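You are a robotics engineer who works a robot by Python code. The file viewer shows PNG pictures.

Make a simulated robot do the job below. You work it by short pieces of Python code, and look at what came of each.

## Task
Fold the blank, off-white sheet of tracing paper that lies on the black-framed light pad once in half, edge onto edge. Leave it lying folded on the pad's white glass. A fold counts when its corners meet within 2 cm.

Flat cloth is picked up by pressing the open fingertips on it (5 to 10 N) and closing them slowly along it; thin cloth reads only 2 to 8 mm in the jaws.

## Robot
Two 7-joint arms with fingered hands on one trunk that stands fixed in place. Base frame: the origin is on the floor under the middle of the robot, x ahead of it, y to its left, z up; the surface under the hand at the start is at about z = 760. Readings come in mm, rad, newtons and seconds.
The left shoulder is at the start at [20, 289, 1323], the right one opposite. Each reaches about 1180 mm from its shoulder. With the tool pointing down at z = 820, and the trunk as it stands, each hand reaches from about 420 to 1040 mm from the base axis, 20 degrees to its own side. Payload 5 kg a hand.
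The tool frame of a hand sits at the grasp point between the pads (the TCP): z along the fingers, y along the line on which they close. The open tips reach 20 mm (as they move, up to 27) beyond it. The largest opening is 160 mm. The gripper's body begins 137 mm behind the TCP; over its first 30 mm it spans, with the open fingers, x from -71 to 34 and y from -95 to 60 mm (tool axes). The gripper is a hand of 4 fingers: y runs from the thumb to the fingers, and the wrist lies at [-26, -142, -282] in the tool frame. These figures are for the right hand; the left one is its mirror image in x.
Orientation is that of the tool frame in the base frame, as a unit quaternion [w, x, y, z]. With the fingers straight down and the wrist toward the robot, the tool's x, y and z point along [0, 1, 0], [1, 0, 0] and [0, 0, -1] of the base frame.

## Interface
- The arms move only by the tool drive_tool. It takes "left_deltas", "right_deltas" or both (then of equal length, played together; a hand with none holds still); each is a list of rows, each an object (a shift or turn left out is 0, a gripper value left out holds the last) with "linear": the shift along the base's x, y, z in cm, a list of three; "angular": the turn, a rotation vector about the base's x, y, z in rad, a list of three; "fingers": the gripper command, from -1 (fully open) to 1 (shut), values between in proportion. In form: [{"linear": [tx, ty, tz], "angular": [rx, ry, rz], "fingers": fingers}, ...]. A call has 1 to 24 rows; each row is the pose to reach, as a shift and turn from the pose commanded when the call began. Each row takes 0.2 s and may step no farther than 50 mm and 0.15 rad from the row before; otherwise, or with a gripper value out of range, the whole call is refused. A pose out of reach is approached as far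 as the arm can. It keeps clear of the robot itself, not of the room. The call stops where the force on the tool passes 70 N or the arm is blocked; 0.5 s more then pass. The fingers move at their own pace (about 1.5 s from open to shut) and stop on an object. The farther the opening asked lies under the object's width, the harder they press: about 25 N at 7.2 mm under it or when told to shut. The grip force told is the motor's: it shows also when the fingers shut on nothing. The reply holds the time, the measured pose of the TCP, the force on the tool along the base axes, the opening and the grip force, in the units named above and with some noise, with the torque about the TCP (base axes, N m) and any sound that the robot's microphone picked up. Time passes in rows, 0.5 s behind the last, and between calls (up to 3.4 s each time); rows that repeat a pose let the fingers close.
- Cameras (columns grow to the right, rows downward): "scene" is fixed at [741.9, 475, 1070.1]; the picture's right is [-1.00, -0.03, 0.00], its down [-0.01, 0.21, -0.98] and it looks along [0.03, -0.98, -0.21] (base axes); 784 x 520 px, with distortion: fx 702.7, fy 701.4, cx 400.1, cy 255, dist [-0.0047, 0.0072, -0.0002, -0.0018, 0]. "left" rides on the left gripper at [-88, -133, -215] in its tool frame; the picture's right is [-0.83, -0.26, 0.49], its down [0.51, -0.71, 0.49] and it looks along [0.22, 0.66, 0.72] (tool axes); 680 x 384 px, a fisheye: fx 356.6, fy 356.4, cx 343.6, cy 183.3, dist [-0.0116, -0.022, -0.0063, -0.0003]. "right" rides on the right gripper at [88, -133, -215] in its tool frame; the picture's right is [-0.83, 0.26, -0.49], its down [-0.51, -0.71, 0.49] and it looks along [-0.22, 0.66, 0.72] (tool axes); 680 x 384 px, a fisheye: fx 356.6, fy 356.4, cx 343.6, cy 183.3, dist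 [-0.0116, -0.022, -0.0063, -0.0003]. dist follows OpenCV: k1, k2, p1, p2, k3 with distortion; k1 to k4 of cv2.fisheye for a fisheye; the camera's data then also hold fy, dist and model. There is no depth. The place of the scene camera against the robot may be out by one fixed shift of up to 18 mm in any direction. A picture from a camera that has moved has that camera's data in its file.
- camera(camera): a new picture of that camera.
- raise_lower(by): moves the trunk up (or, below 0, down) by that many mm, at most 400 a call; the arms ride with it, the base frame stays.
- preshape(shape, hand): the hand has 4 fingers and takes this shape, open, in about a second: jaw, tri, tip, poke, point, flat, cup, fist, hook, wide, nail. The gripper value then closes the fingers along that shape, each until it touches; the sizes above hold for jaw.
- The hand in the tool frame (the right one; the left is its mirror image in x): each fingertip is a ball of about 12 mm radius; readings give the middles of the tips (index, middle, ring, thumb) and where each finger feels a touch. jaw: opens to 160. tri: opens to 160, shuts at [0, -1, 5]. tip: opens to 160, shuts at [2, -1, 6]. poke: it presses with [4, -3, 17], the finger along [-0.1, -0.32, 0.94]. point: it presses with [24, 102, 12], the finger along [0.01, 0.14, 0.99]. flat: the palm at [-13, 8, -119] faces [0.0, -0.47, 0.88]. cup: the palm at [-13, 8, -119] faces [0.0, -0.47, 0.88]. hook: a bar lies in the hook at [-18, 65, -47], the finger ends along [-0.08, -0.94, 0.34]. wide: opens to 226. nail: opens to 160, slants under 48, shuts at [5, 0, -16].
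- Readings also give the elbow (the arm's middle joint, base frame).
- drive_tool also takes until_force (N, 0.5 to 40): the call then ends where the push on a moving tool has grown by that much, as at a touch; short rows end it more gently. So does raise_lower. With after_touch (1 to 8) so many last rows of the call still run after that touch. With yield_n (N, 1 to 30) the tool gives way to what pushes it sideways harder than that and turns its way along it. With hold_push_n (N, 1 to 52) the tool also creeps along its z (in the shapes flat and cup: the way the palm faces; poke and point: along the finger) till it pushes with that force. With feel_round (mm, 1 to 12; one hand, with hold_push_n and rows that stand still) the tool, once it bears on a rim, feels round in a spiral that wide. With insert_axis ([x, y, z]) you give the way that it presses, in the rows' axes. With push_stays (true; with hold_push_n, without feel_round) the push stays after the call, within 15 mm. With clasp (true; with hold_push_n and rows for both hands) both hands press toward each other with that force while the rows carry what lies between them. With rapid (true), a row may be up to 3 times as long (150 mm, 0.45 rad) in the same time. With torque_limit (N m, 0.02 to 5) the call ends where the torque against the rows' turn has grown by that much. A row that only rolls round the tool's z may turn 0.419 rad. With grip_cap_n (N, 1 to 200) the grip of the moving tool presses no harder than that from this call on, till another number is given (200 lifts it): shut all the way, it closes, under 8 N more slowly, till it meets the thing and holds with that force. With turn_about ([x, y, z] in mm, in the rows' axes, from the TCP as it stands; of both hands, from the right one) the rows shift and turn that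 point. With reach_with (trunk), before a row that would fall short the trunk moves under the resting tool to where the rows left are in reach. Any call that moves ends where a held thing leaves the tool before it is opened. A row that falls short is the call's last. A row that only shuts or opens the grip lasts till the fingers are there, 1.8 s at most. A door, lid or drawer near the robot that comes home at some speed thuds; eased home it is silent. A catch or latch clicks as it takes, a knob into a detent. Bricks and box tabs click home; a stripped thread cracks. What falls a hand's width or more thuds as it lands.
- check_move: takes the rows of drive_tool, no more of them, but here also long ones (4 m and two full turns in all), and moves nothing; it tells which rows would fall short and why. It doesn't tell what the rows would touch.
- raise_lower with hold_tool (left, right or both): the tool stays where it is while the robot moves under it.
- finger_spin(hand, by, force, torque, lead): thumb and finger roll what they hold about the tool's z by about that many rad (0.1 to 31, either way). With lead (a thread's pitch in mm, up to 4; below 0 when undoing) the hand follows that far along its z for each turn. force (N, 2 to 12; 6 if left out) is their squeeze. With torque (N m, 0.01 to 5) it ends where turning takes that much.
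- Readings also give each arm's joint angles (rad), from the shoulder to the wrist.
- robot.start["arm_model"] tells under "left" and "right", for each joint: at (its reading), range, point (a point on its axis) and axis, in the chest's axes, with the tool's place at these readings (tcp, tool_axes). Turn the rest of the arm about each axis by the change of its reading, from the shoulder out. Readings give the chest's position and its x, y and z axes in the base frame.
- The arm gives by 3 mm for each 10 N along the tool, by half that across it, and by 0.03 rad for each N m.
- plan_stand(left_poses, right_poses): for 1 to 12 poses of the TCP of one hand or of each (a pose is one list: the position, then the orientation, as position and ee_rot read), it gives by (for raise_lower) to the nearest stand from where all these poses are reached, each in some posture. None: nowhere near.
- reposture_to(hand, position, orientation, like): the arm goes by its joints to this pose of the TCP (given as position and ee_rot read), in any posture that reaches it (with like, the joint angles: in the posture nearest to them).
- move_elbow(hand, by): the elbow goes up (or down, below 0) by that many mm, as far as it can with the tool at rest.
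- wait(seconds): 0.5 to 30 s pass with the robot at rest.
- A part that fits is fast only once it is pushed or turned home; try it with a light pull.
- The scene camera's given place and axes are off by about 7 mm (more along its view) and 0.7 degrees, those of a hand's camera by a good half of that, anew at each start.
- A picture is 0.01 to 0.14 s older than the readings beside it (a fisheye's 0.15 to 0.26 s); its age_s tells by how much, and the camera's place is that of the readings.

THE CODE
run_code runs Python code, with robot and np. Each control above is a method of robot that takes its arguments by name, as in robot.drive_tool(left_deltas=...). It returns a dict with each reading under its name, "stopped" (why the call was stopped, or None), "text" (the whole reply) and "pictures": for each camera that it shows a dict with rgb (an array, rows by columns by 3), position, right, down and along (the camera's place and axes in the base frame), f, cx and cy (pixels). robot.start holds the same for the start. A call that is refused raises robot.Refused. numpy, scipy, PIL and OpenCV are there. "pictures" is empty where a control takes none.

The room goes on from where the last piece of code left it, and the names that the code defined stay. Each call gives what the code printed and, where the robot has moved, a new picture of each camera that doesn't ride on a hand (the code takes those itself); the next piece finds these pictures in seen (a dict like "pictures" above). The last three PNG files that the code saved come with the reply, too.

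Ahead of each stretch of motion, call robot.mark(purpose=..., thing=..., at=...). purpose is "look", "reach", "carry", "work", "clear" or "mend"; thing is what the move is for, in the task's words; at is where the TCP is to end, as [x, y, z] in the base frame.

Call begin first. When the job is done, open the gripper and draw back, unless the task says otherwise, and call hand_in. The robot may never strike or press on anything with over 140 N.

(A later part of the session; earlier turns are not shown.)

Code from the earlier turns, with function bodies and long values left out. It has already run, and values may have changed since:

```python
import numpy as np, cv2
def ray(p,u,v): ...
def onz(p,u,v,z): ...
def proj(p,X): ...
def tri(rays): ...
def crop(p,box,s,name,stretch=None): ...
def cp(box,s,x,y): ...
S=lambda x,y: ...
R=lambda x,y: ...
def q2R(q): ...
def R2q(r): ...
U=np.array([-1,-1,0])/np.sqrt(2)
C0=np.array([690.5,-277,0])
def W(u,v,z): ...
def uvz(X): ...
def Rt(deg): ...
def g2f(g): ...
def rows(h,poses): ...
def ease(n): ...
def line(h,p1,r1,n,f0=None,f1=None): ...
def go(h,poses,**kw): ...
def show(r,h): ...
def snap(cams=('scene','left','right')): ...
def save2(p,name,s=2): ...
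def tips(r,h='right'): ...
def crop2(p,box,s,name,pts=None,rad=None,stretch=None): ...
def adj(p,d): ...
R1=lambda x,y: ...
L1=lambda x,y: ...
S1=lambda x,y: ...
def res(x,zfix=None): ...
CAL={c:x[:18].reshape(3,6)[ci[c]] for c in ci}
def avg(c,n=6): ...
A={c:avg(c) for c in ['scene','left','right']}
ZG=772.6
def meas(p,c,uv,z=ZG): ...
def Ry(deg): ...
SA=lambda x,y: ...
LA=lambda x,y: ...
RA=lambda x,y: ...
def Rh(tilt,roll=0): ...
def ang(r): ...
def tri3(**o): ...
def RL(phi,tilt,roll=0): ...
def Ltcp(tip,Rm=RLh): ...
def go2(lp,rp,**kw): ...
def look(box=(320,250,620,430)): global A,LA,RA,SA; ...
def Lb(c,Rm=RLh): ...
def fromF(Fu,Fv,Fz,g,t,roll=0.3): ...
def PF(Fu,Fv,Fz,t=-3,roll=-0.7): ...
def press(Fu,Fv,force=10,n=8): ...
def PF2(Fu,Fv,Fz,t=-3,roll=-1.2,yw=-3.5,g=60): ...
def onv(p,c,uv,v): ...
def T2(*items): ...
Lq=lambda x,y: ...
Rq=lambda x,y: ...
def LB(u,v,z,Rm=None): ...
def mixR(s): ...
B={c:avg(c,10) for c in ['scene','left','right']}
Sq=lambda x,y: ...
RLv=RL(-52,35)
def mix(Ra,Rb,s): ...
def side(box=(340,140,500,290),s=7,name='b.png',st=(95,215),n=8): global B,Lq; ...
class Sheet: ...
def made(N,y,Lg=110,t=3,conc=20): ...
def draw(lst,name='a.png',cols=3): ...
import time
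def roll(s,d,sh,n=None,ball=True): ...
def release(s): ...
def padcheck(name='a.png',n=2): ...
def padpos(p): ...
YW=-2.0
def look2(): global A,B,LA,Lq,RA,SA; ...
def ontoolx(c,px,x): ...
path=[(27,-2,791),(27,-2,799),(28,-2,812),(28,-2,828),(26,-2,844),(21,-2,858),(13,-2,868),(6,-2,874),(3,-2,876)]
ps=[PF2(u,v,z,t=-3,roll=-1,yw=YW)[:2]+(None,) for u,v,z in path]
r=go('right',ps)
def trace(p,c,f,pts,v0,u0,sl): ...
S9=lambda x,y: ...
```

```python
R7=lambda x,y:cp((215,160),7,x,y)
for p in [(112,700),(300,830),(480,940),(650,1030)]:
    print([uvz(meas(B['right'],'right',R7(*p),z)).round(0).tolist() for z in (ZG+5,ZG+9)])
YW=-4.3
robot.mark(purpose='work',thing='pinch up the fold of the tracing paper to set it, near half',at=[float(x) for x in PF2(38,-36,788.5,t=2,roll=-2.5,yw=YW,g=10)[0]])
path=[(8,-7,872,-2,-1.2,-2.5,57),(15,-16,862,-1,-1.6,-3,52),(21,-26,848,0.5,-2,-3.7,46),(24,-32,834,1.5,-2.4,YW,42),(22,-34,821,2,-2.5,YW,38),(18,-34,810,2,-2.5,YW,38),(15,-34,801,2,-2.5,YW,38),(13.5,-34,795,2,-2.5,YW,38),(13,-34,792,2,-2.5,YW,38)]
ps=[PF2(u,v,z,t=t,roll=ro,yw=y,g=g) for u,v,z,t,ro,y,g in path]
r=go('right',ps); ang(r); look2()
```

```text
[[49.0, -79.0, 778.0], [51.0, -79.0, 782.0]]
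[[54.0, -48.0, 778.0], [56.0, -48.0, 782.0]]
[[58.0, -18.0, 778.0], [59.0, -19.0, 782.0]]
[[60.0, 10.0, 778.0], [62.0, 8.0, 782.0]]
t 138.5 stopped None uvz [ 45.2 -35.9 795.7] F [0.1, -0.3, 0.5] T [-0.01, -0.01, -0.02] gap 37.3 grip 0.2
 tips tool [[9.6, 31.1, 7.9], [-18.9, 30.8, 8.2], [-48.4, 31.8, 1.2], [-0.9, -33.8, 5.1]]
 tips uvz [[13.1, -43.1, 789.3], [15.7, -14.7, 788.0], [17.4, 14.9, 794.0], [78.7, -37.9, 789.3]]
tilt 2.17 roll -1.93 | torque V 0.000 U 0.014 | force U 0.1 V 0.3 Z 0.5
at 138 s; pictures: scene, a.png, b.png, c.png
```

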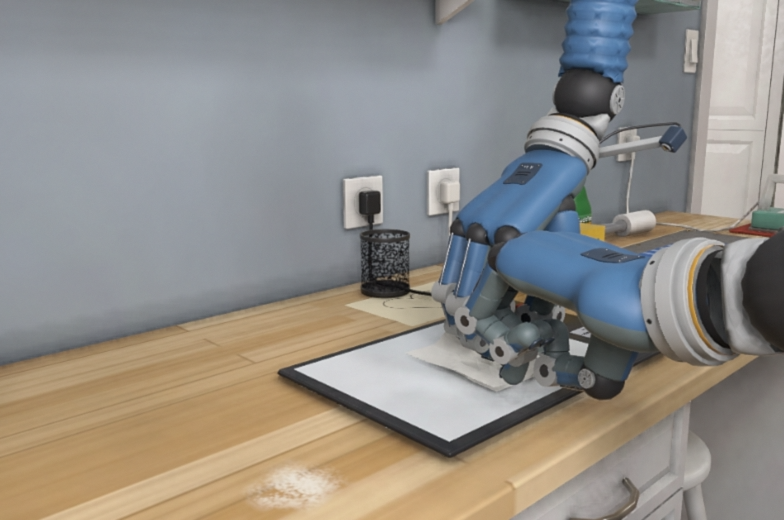

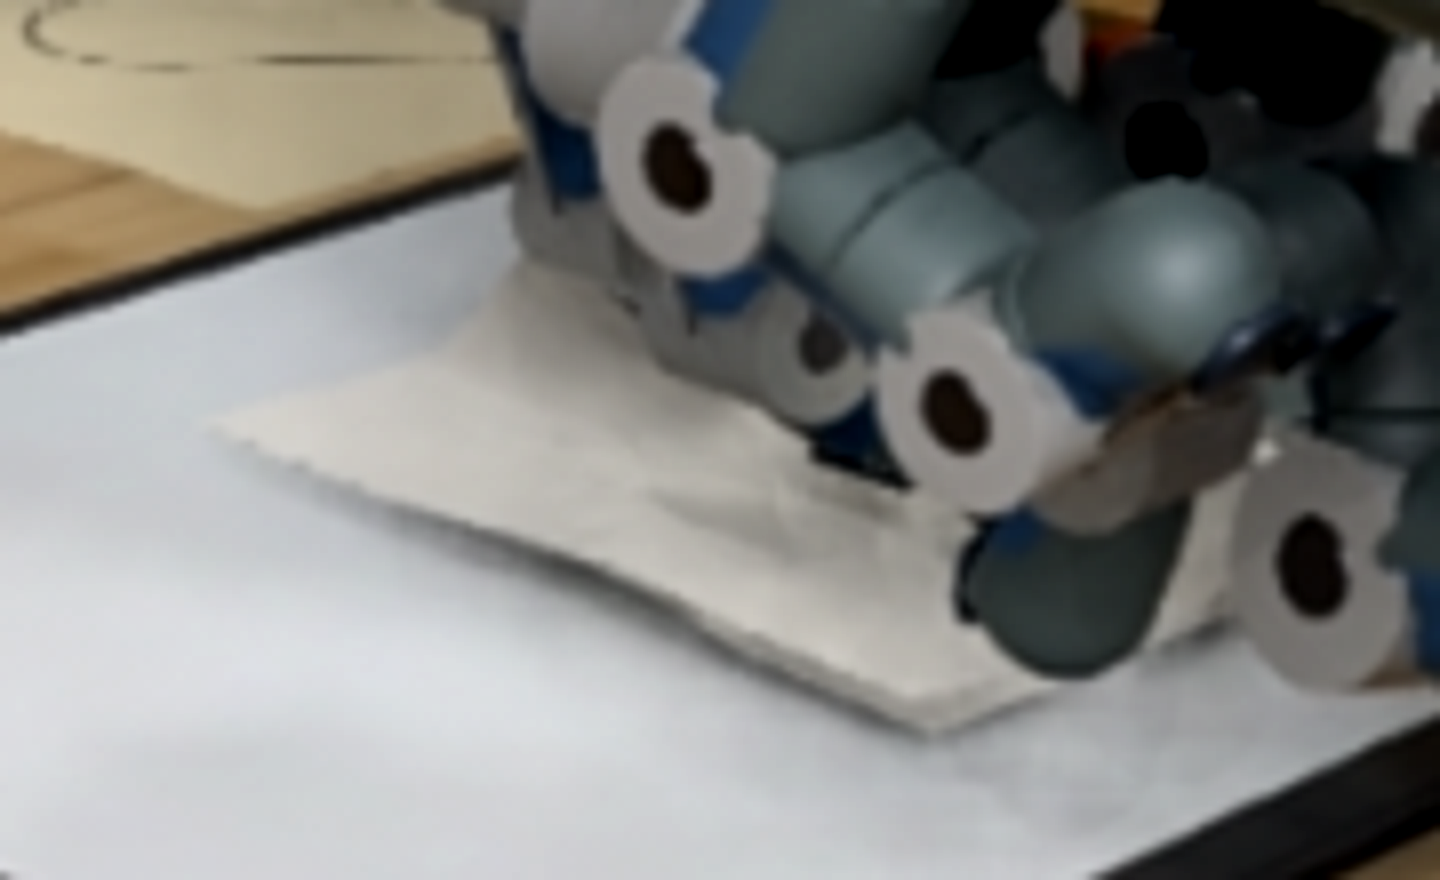

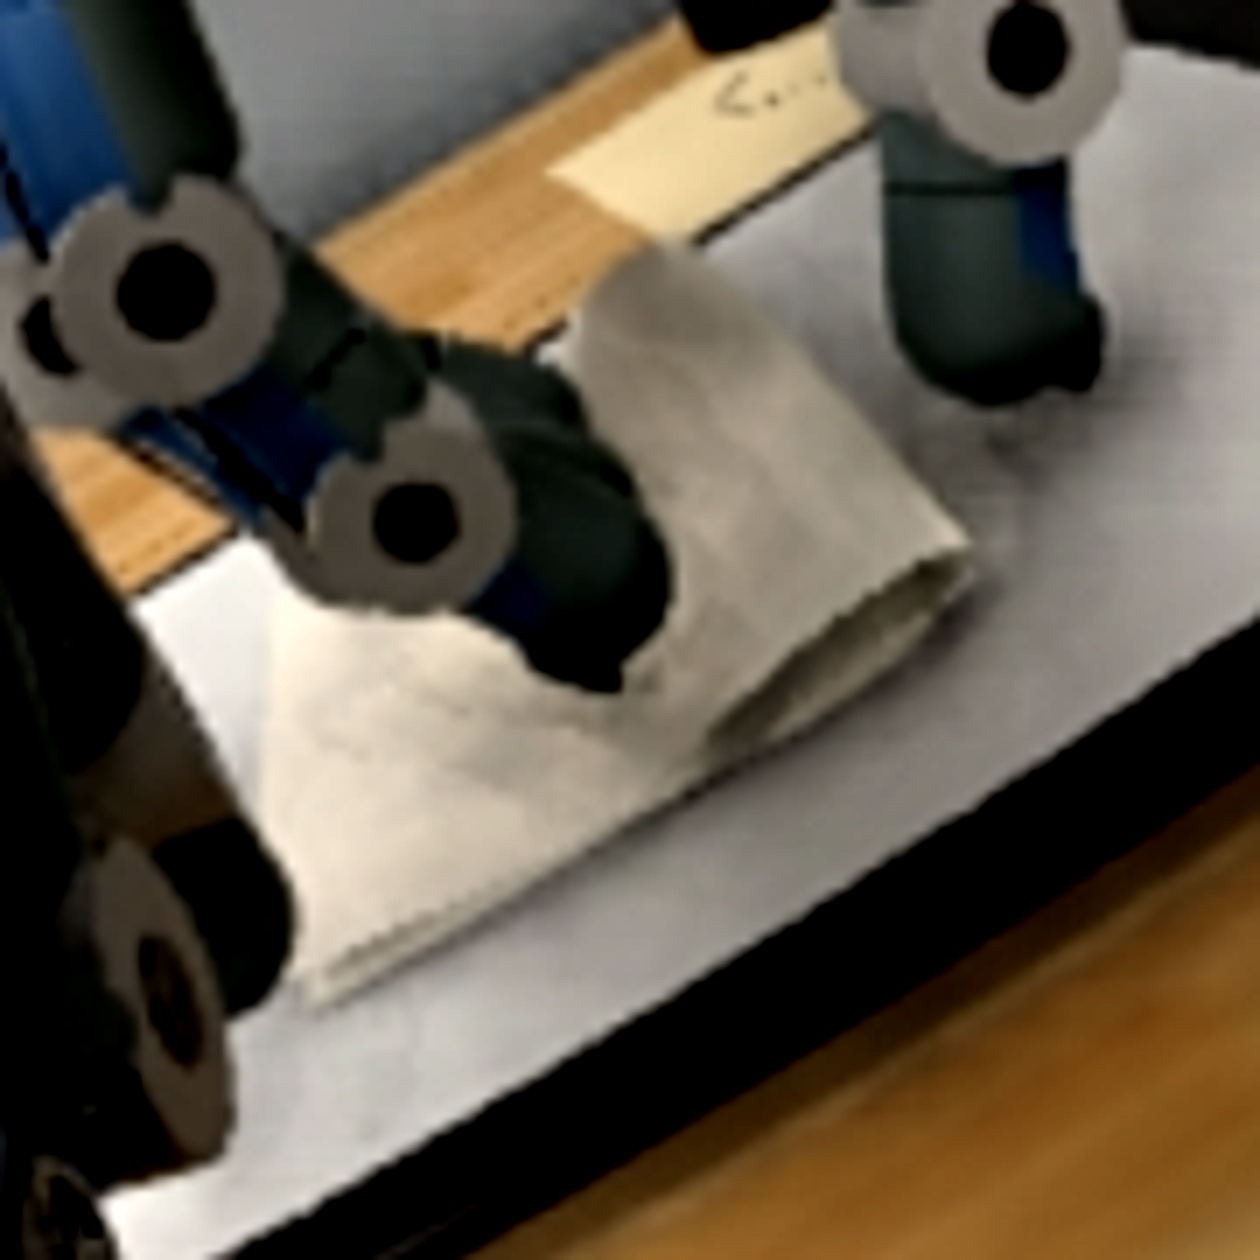

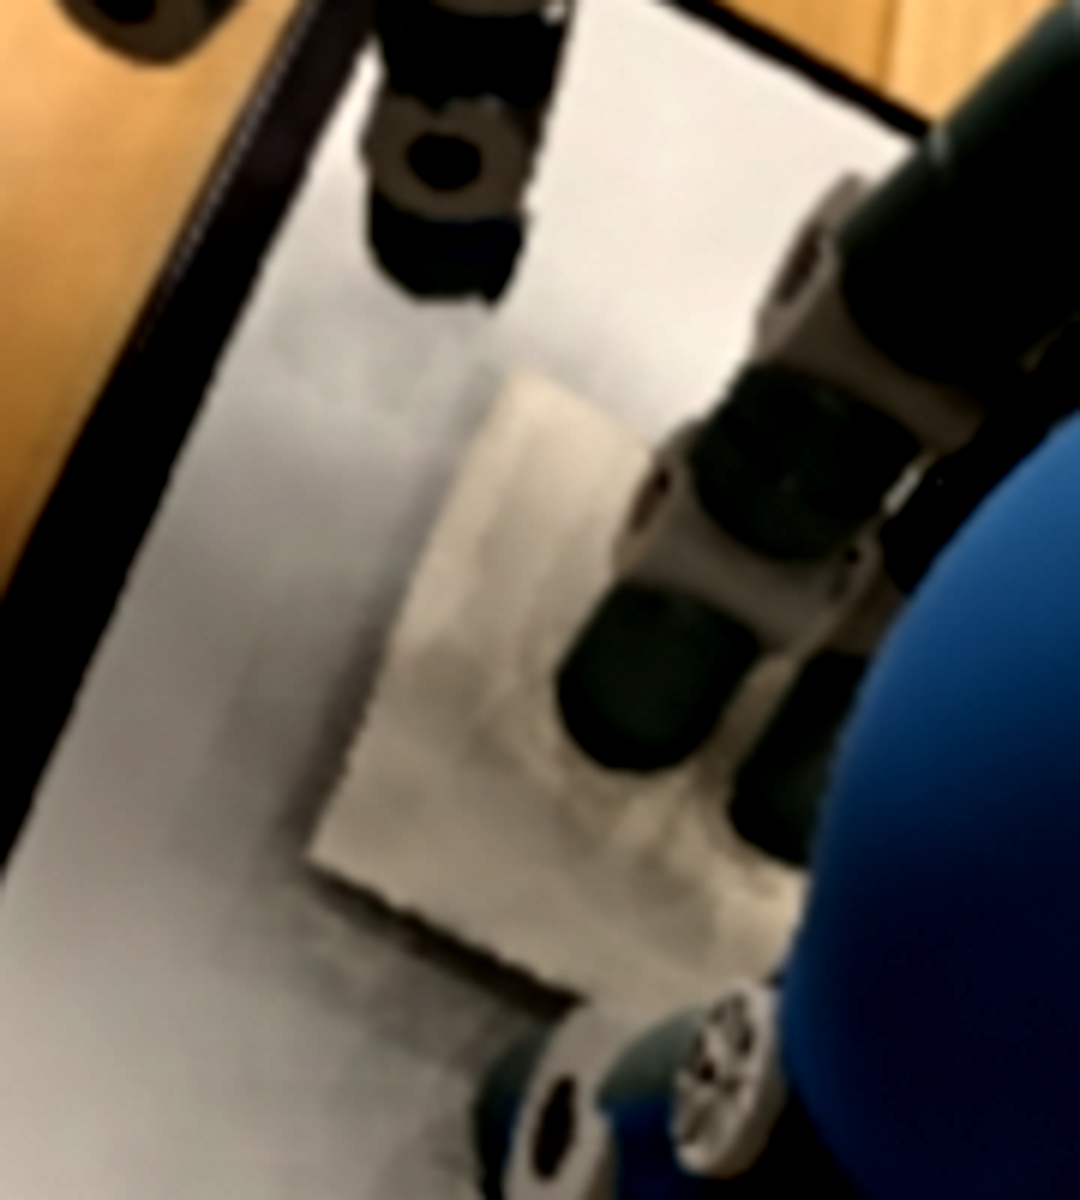

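```python
def PG(s,g,z=791.2,t=5,v0=-34,u0=13,roll=-2.2): 
    return PF2(u0+s*np.cos(np.radians(YW)),v0+s*np.sin(np.radians(YW)),z,t=t,roll=roll,yw=YW,g=g)
ps=[PG(0,34,791.6,3.5),PG(0.5,30),PG(3,26),PG(6.5,22),PG(10.5,18),PG(12,18),PG(12,18)]
r=go('right',ps); ang(r); look2()
```

```text
t 141.1 stopped stopped in row 7 (right hand): the held thing left the tool; the commanded pose is now the measured one uvz [ 46.5 -36.1 795.9] F [-0.1, 0.3, 2.1] T [-0.01, 0.01, 0.0] gap 18.3 grip 0.0
 tips tool [[9.6, 21.0, 5.9], [-19.5, 21.9, 7.0], [-48.4, 21.9, 1.0], [-0.7, -22.2, 4.2]]
 tips uvz [[24.3, -43.9, 792.1], [25.8, -14.9, 790.3], [28.8, 14.0, 795.4], [68.2, -37.4, 789.8]]
  | right_touch: [-, -, -, [6.3, -27.0, 20.9]]
tilt 5.07 roll -1.56 | torque V -0.014 U -0.000 | force U -0.1 V -0.3 Z 2.1
at 141 s; pictures: scene, a.png, b.png, c.png
```

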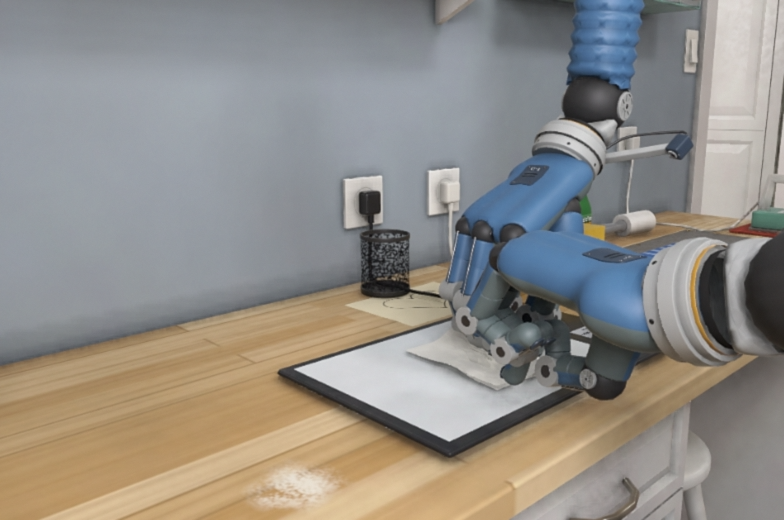

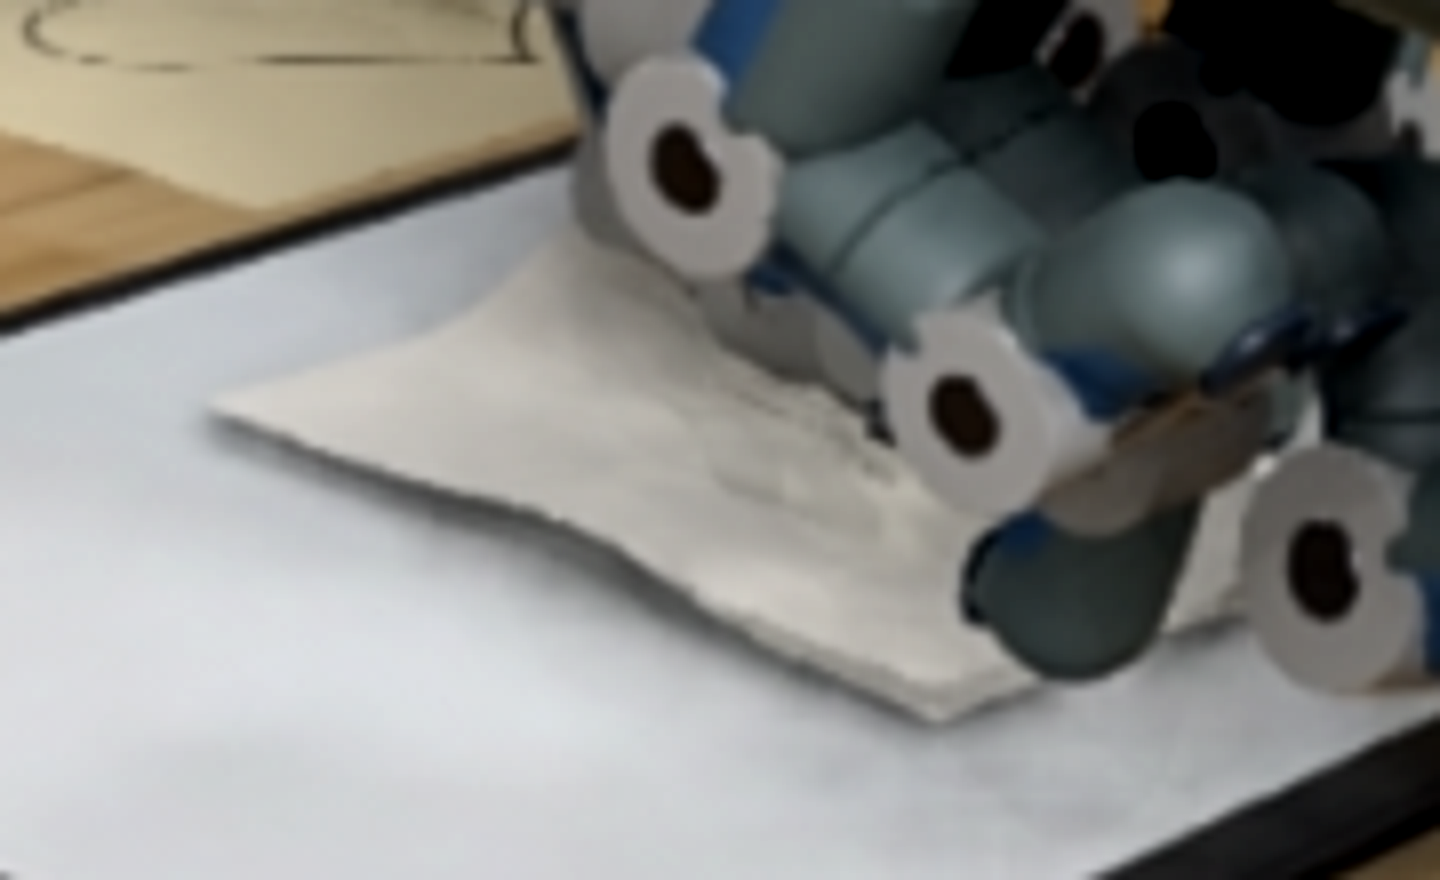

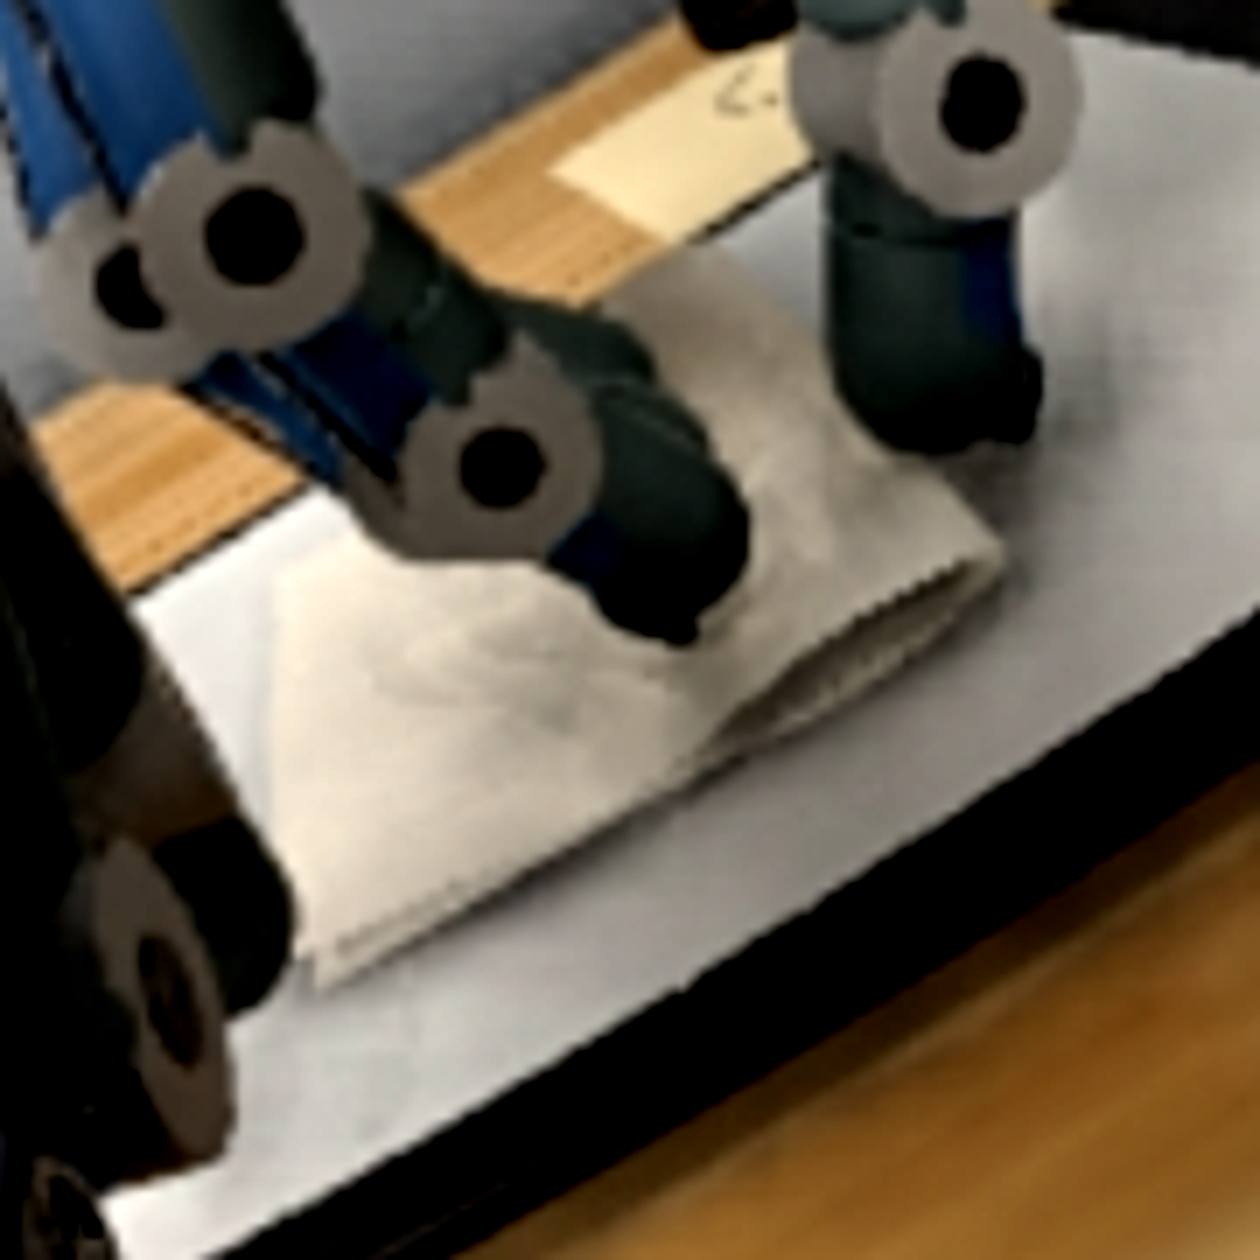

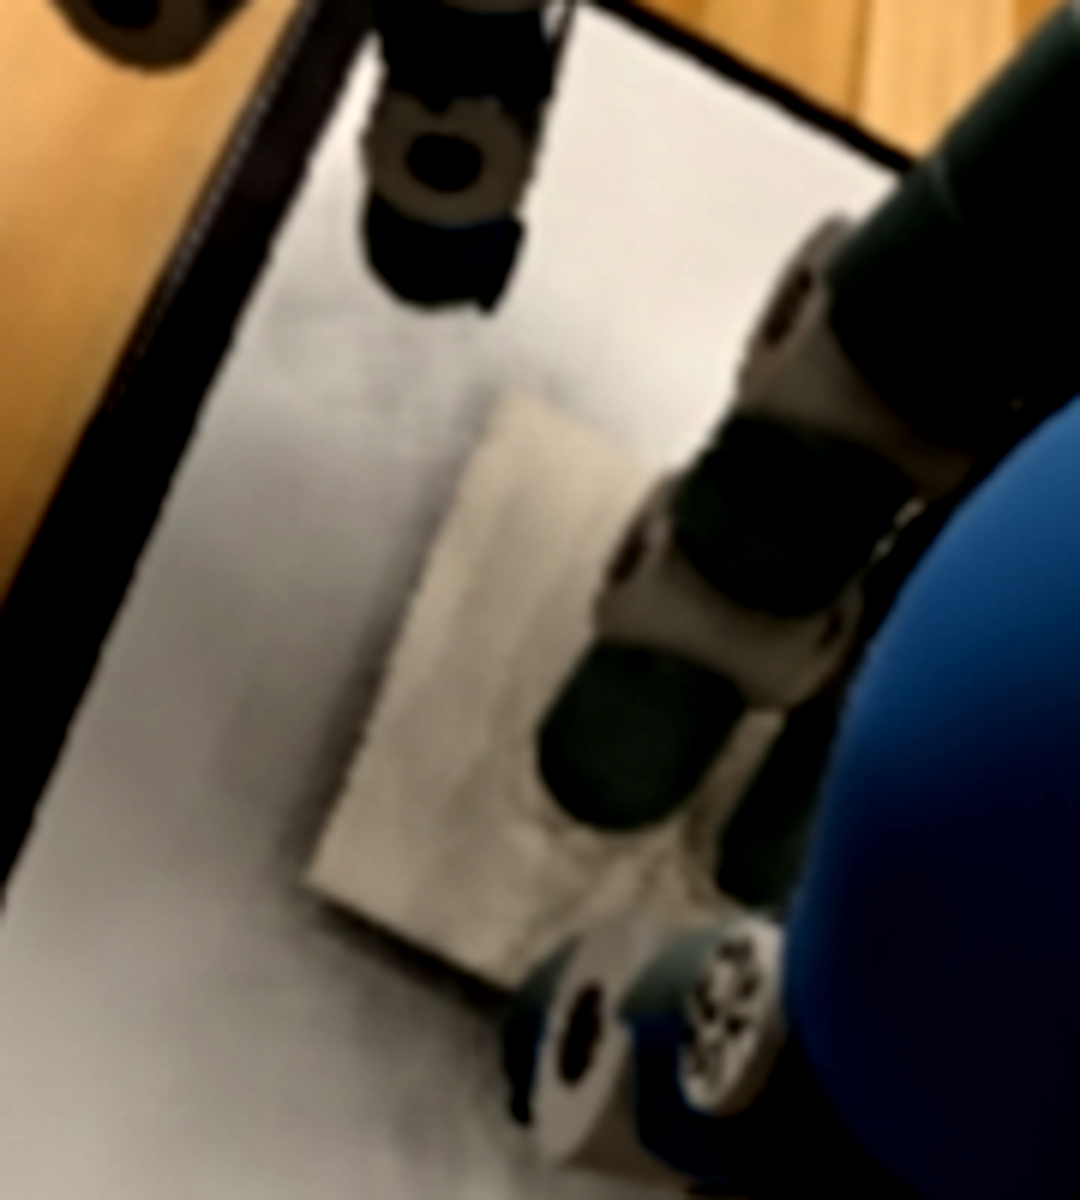

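```python
t0=time.time()
models=[(10,62),(12,56),(16,48),(20,42)]
base={m:made(*m,Lg=75,t=1.5,conc=18) for m in models}
print([base[m].free().round(0) for m in models])
def roll(s,d,sh,ball=True):
    X=s.pos(); f_=(99.5+d)/s.h; i=min(int(f_),s.N-1); a_=f_-i; P=X[i]*(1-a_)+X[i+1]*a_
    for z in np.linspace(P[1],s.t,5): s.cons=[(d,None,z)]; s.step()
    X=s.pos(); x0=(X[i]*(1-a_)+X[i+1]*a_)[0]
    for x in np.linspace(x0,-d+sh,max(3,int(abs(sh)/3))):
        s.cons=[(d,x,s.t)]; s.balls=[(x,s.t+12.5,12.)] if ball else []; s.step()
    return s
for d,sh in [(45,18),(45,24),(50,18),(50,24),(50,30),(55,24),(55,30),(60,26),(60,32)]:
    out=[]
    for m in models:
        s=roll(base[m].copy(),d,sh); g=release(s); out.append((int(g[0]),int(g[1]),int(np.degrees(s.rest.sum()))))
    print(d,sh,out)
print(time.time()-t0)
```

```text
[array([53., 88.]), array([39., 79.]), array([25., 67.]), array([18., 58.])]
45 18 [(7, 10, 146), (8, 1, 165), (6, 2, 172), (8, 1, 175)]
45 24 [(11, 1, 167), (11, 1, 186), (7, 1, 172), (12, 4, 202)]
50 18 [(7, 11, 145), (6, 1, 156), (3, 1, 149), (5, 1, 161)]
50 24 [(10, 1, 164), (9, 1, 175), (9, 1, 171), (9, 1, 186)]
50 30 [(13, 1, 182), (14, 1, 178), (11, 1, 189), (13, 1, 207)]
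55 24 [(10, 1, 163), (7, 1, 157), (8, 1, 165), (6, 1, 168)]
55 30 [(13, 1, 179), (7, 1, 163), (13, 1, 187), (9, 1, 187)]
60 26 [(25, 1, 159), (5, 1, 149), (8, 1, 163), (6, 1, 156)]
60 32 [(12, 1, 174), (7, 1, 166), (12, 1, 182), (9, 1, 174)]
32.87553930282593
at 141 s; pictures: none, as the robot has not moved
```

```python
robot.mark(purpose='reach',thing='free edge of the lower layer of the tracing paper',at=[float(x) for x in PF2(-21,8,788,t=-10,roll=-2,yw=YW,g=100)[0]])
path=[(24,-35,797,4.5,18),(24,-34,808,3,24),(22,-29,824,1,36),(16,-21,841,-2,50),(4,-11,855,-5,66),(-13,-2,860,-8,82),(-30,5,854,-10,96),(-41,8,838,-10,100),(-42,8,821,-10,100),(-36,8,809,-10,100),(-31,8,806,-10,100)]
ps=[PF2(u,v,z,t=t,roll=-2,yw=YW,g=g) for u,v,z,t,g in path]
r=go('right',ps); ang(r); look(box=(300,200,620,430))
```

```text
t 144.7 stopped None uvz [ 29.6   4.7 821.4] F [-0.5, -0.2, -0.4] T [0.03, -0.01, 0.01] gap 98.4 grip 0.0
 tips tool [[10.7, 62.0, 6.2], [-21.0, 61.4, 6.0], [-48.1, 62.0, 1.4], [0.1, -64.1, 5.3]]
 tips uvz [[-31.0, -2.3, 804.7], [-28.1, 29.3, 803.8], [-27.5, 56.6, 807.1], [93.4, 0.1, 827.6]]
tilt -10.20 roll -2.48 | torque V 0.028 U -0.014 | force U 0.5 V -0.2 Z -0.4
at 145 s; pictures: scene, a.png, b.png, c.png
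```

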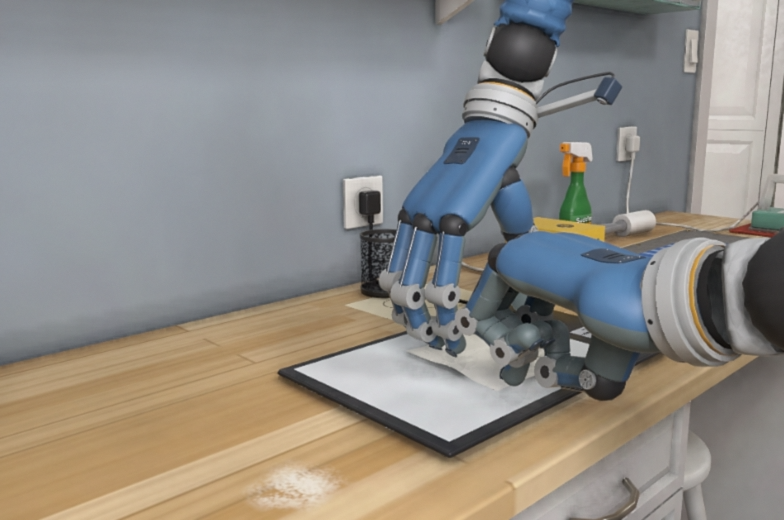

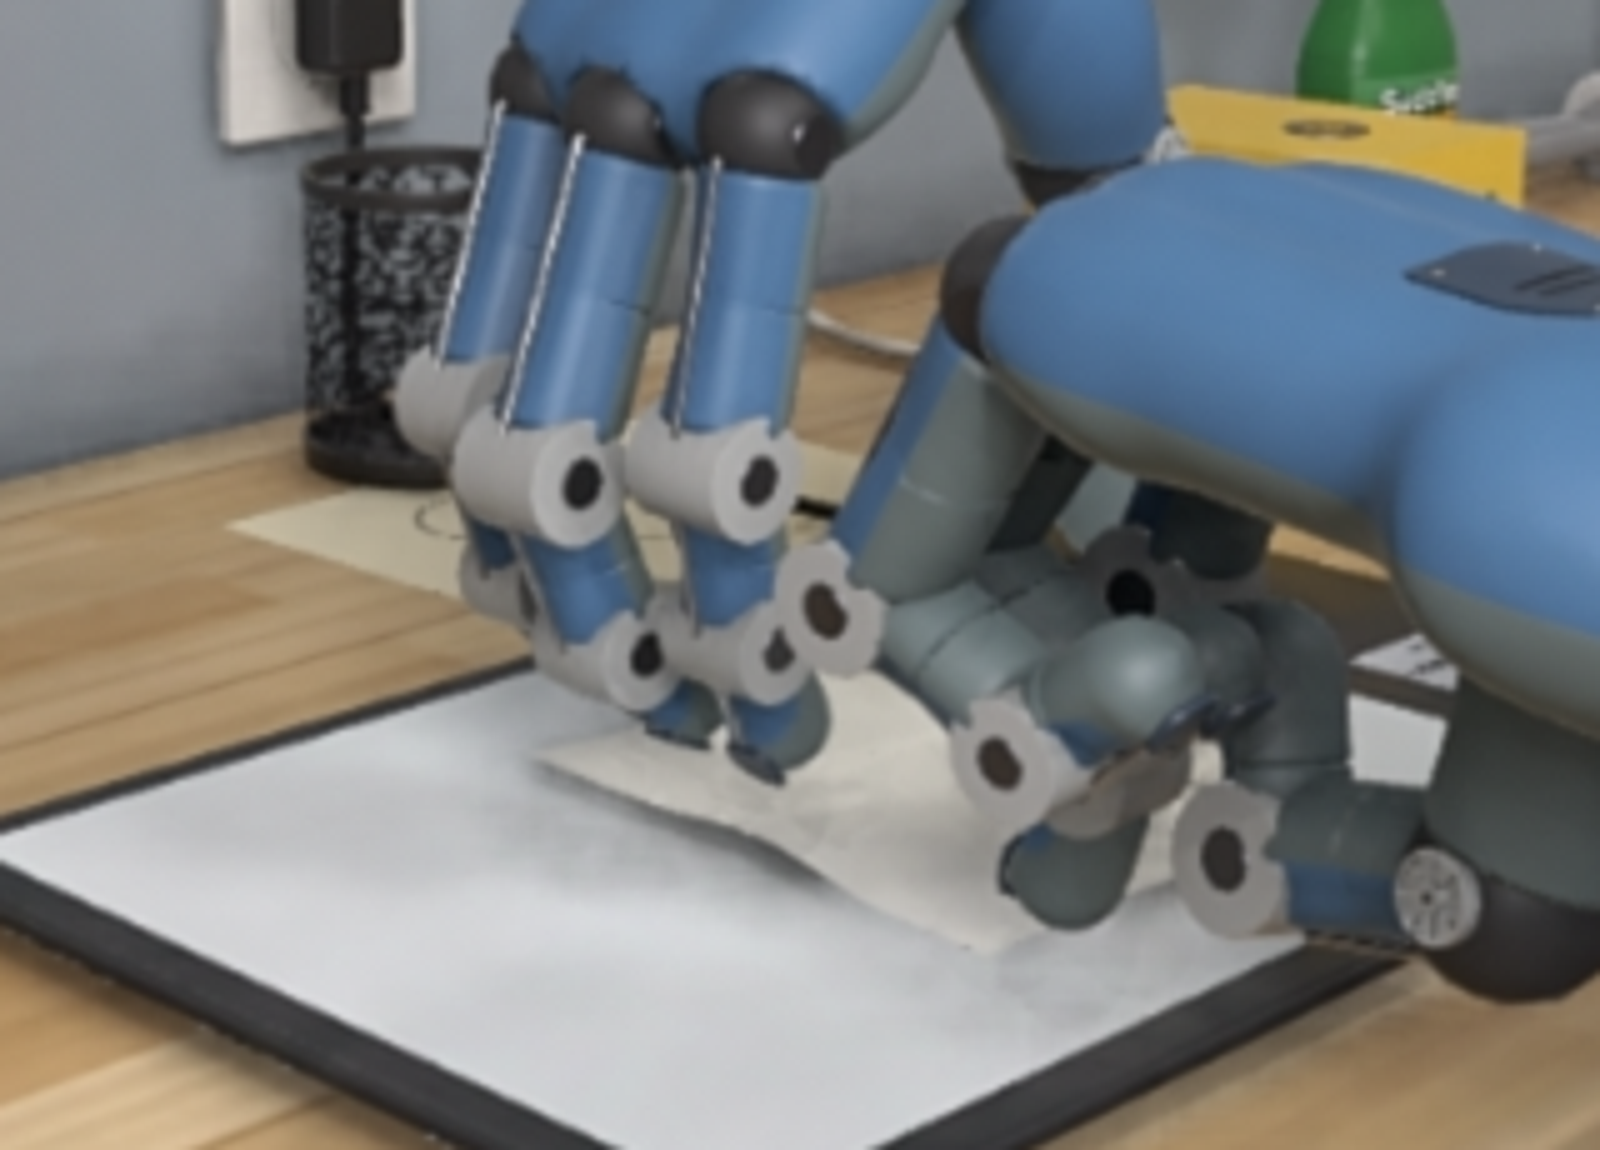

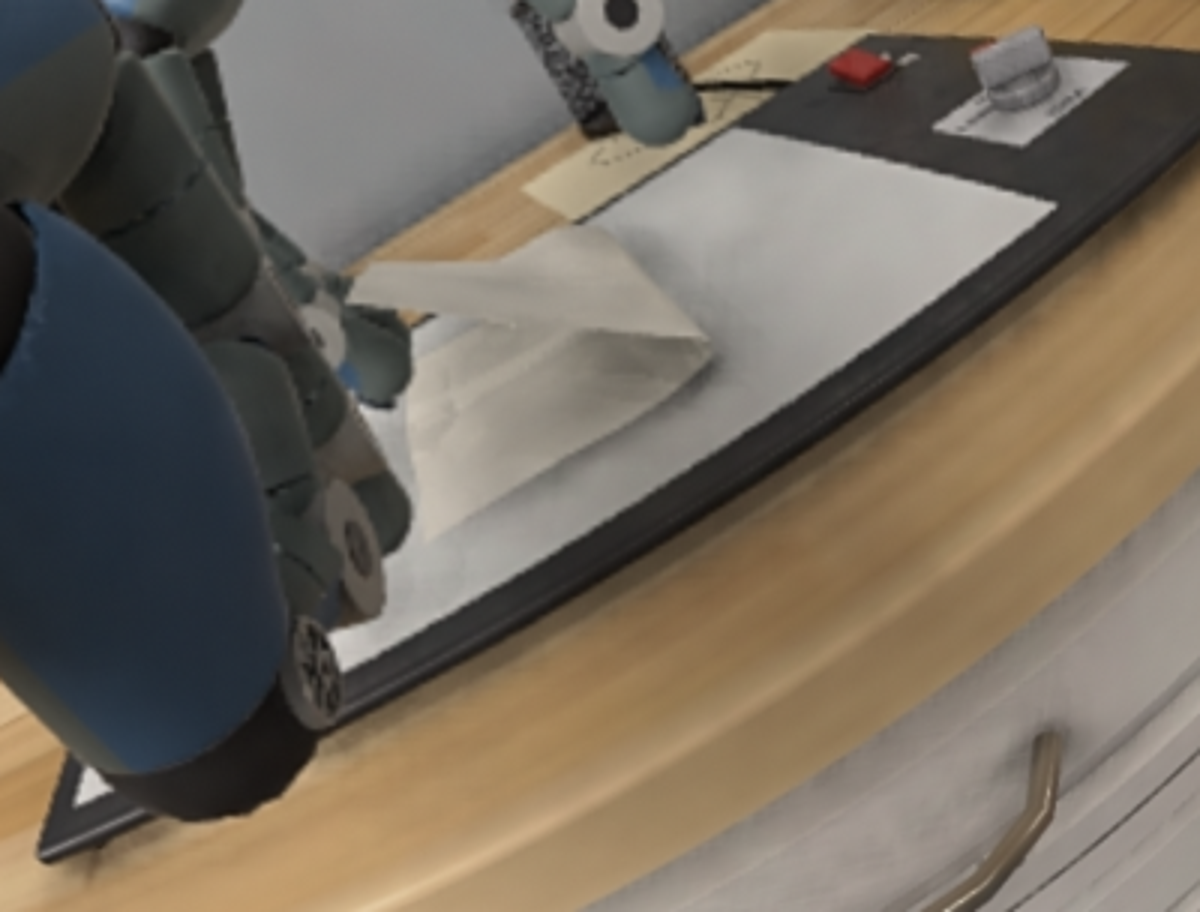

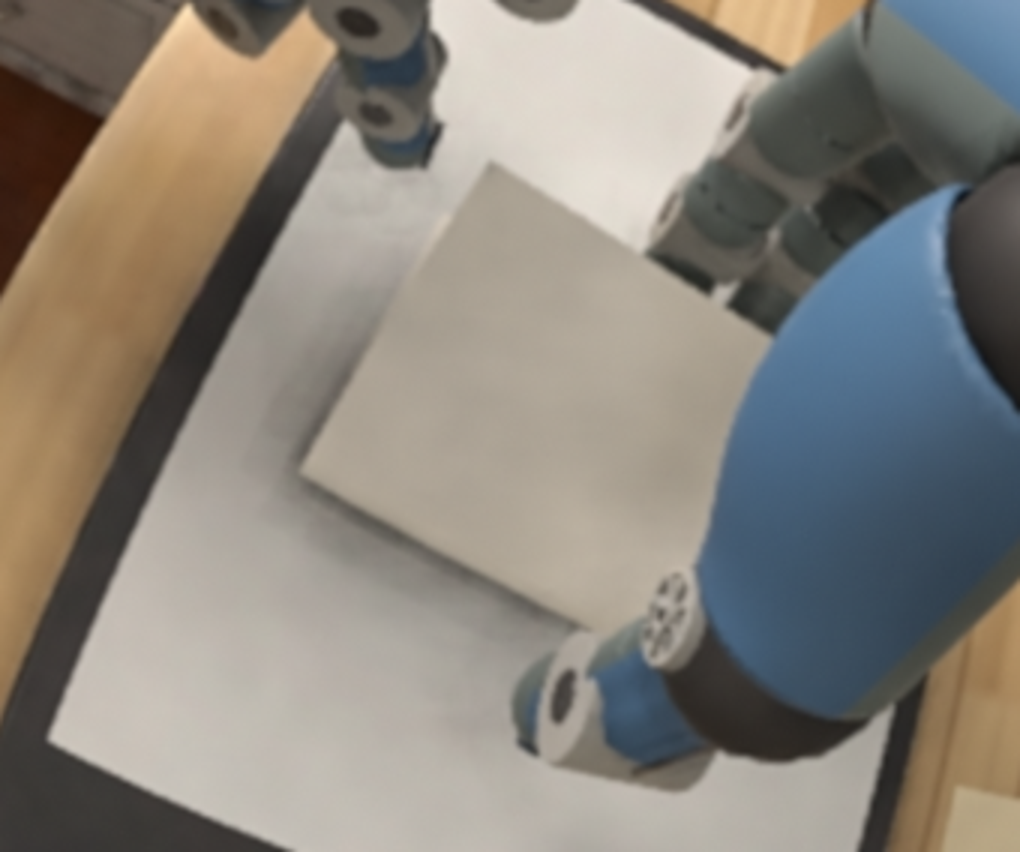

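```python
print('top near corner',tri3(left=(346,302),right=(492,161)))
print('bottom near corner',tri3(left=(430,542),scene=(992,953)))
print('bottom far corner',uvz(meas(A['scene'],'scene',SA(532,756),ZG+2)))
print('apex near',tri3(left=(713,350),right=(300,470)))
for p in [(300,470),(400,533),(500,588),(585,628)]:
    print([uvz(meas(A['right'],'right',RA(*p),z)).round(0).tolist() for z in (ZG+5,ZG+9)])
print('top edge',[[onv(A['right'],'right',RA(*p),v).round(0).tolist() for v in vs] for p,vs in [((645,255),(-20,-15,-10)),((770,335),(20,25,30))]])
```

```text
top near corner (array([-18.4, -65.4, 842.8]), [0.2, 0.2])
bottom near corner (array([-36.2, -68.7, 772.5]), [0.3, 0.3])
bottom far corner [-26.1  77.5 774.6]
apex near (array([ 56.5, -76.6, 779.6]), [1.2, 1.2])
[[55.0, -76.0, 778.0], [56.0, -76.0, 782.0]]
[[60.0, -45.0, 778.0], [61.0, -45.0, 782.0]]
[[63.0, -13.0, 778.0], [64.0, -14.0, 782.0]]
[[66.0, 13.0, 778.0], [66.0, 12.0, 782.0]]
top edge [[[-17.0, -20.0, 837.0], [-28.0, -15.0, 818.0], [-40.0, -10.0, 800.0]], [[-13.0, 20.0, 835.0], [-20.0, 25.0, 823.0], [-27.0, 30.0, 812.0]]]
at 145 s; pictures: none, as the robot has not moved
```

```python
def onu(p,c,uv,u):
    o,d=ray(adj(p,CAL[c]),*uv); t=(u-(o-C0)@U)/(d@U); return uvz(o+d*t)
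print('left thumb IP',onu(A['scene'],'scene',SA(1222,858),-54),onu(A['right'],'right',RA(225,22),-31))
robot.mark(purpose='work',thing='pin the lower layer of the tracing paper',at=[float(x) for x in PF2(-22,8,788,t=-10,roll=-2,yw=YW,g=100)[0]])
rp=[PF2(u,8,z,t=-10,roll=-2,yw=YW,g=100)[:2]+(None,) for u,z in [(-27,804),(-23.5,801),(-22,797),(-22,793),(-22,790.5),(-22,789),(-22,788),(-22,787.5)]]
lb=[(-38,-96,803),(-28,-100,812),(-13,-101,825),(3,-97,837),(16,-86,844),(23,-71,845),(25,-58,841),(24,-52,834)]
r=go2([LB(*b,RLv) for b in lb],rp); ang(r); look(box=(300,200,620,430))
```

```text
left thumb IP [ -54.  -135.9  817.1] [ -31.  -144.9  827.1]
t 146.8 stopped None uvz [ 17.1 -57.8 837.5] F [-0.2, 0.0, 0.7] T [0.02, -0.02, 0.02] gap 0.2 grip 0.1
 tips tool [[-6.1, 1.8, 5.5], [16.2, -6.8, -74.4], [45.1, -11.4, -85.8], [-10.1, -5.2, -65.5]]
 tips uvz [[23.8, -54.0, 834.1], [-5.2, -103.8, 894.4], [-35.2, -110.4, 901.0], [21.7, -100.7, 888.1]]
  | right_touch: [-, [-26.6, 59.4, 20.5], -, -]
t 146.8 stopped None uvz [ 39.2   3.2 802.8] F [-0.6, -0.7, 3.3] T [0.05, -0.12, 0.02] gap 100.1 grip 0.2
 tips tool [[10.7, 62.0, 6.2], [-18.7, 62.3, 6.0], [-48.1, 62.0, 1.4], [0.1, -64.1, 5.3]]
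 tips uvz [[-21.4, -3.7, 786.3], [-19.6, 25.6, 785.3], [-17.9, 55.1, 788.9], [103.1, -1.4, 808.8]]
  | right_touch: [-, [-26.6, 59.4, 20.5], -, -]
tilt -10.00 roll -2.32 | torque V 0.120 U 0.049 | force U 0.9 V 0.1 Z 3.3
at 147 s; pictures: scene, a.png, b.png, c.png
```

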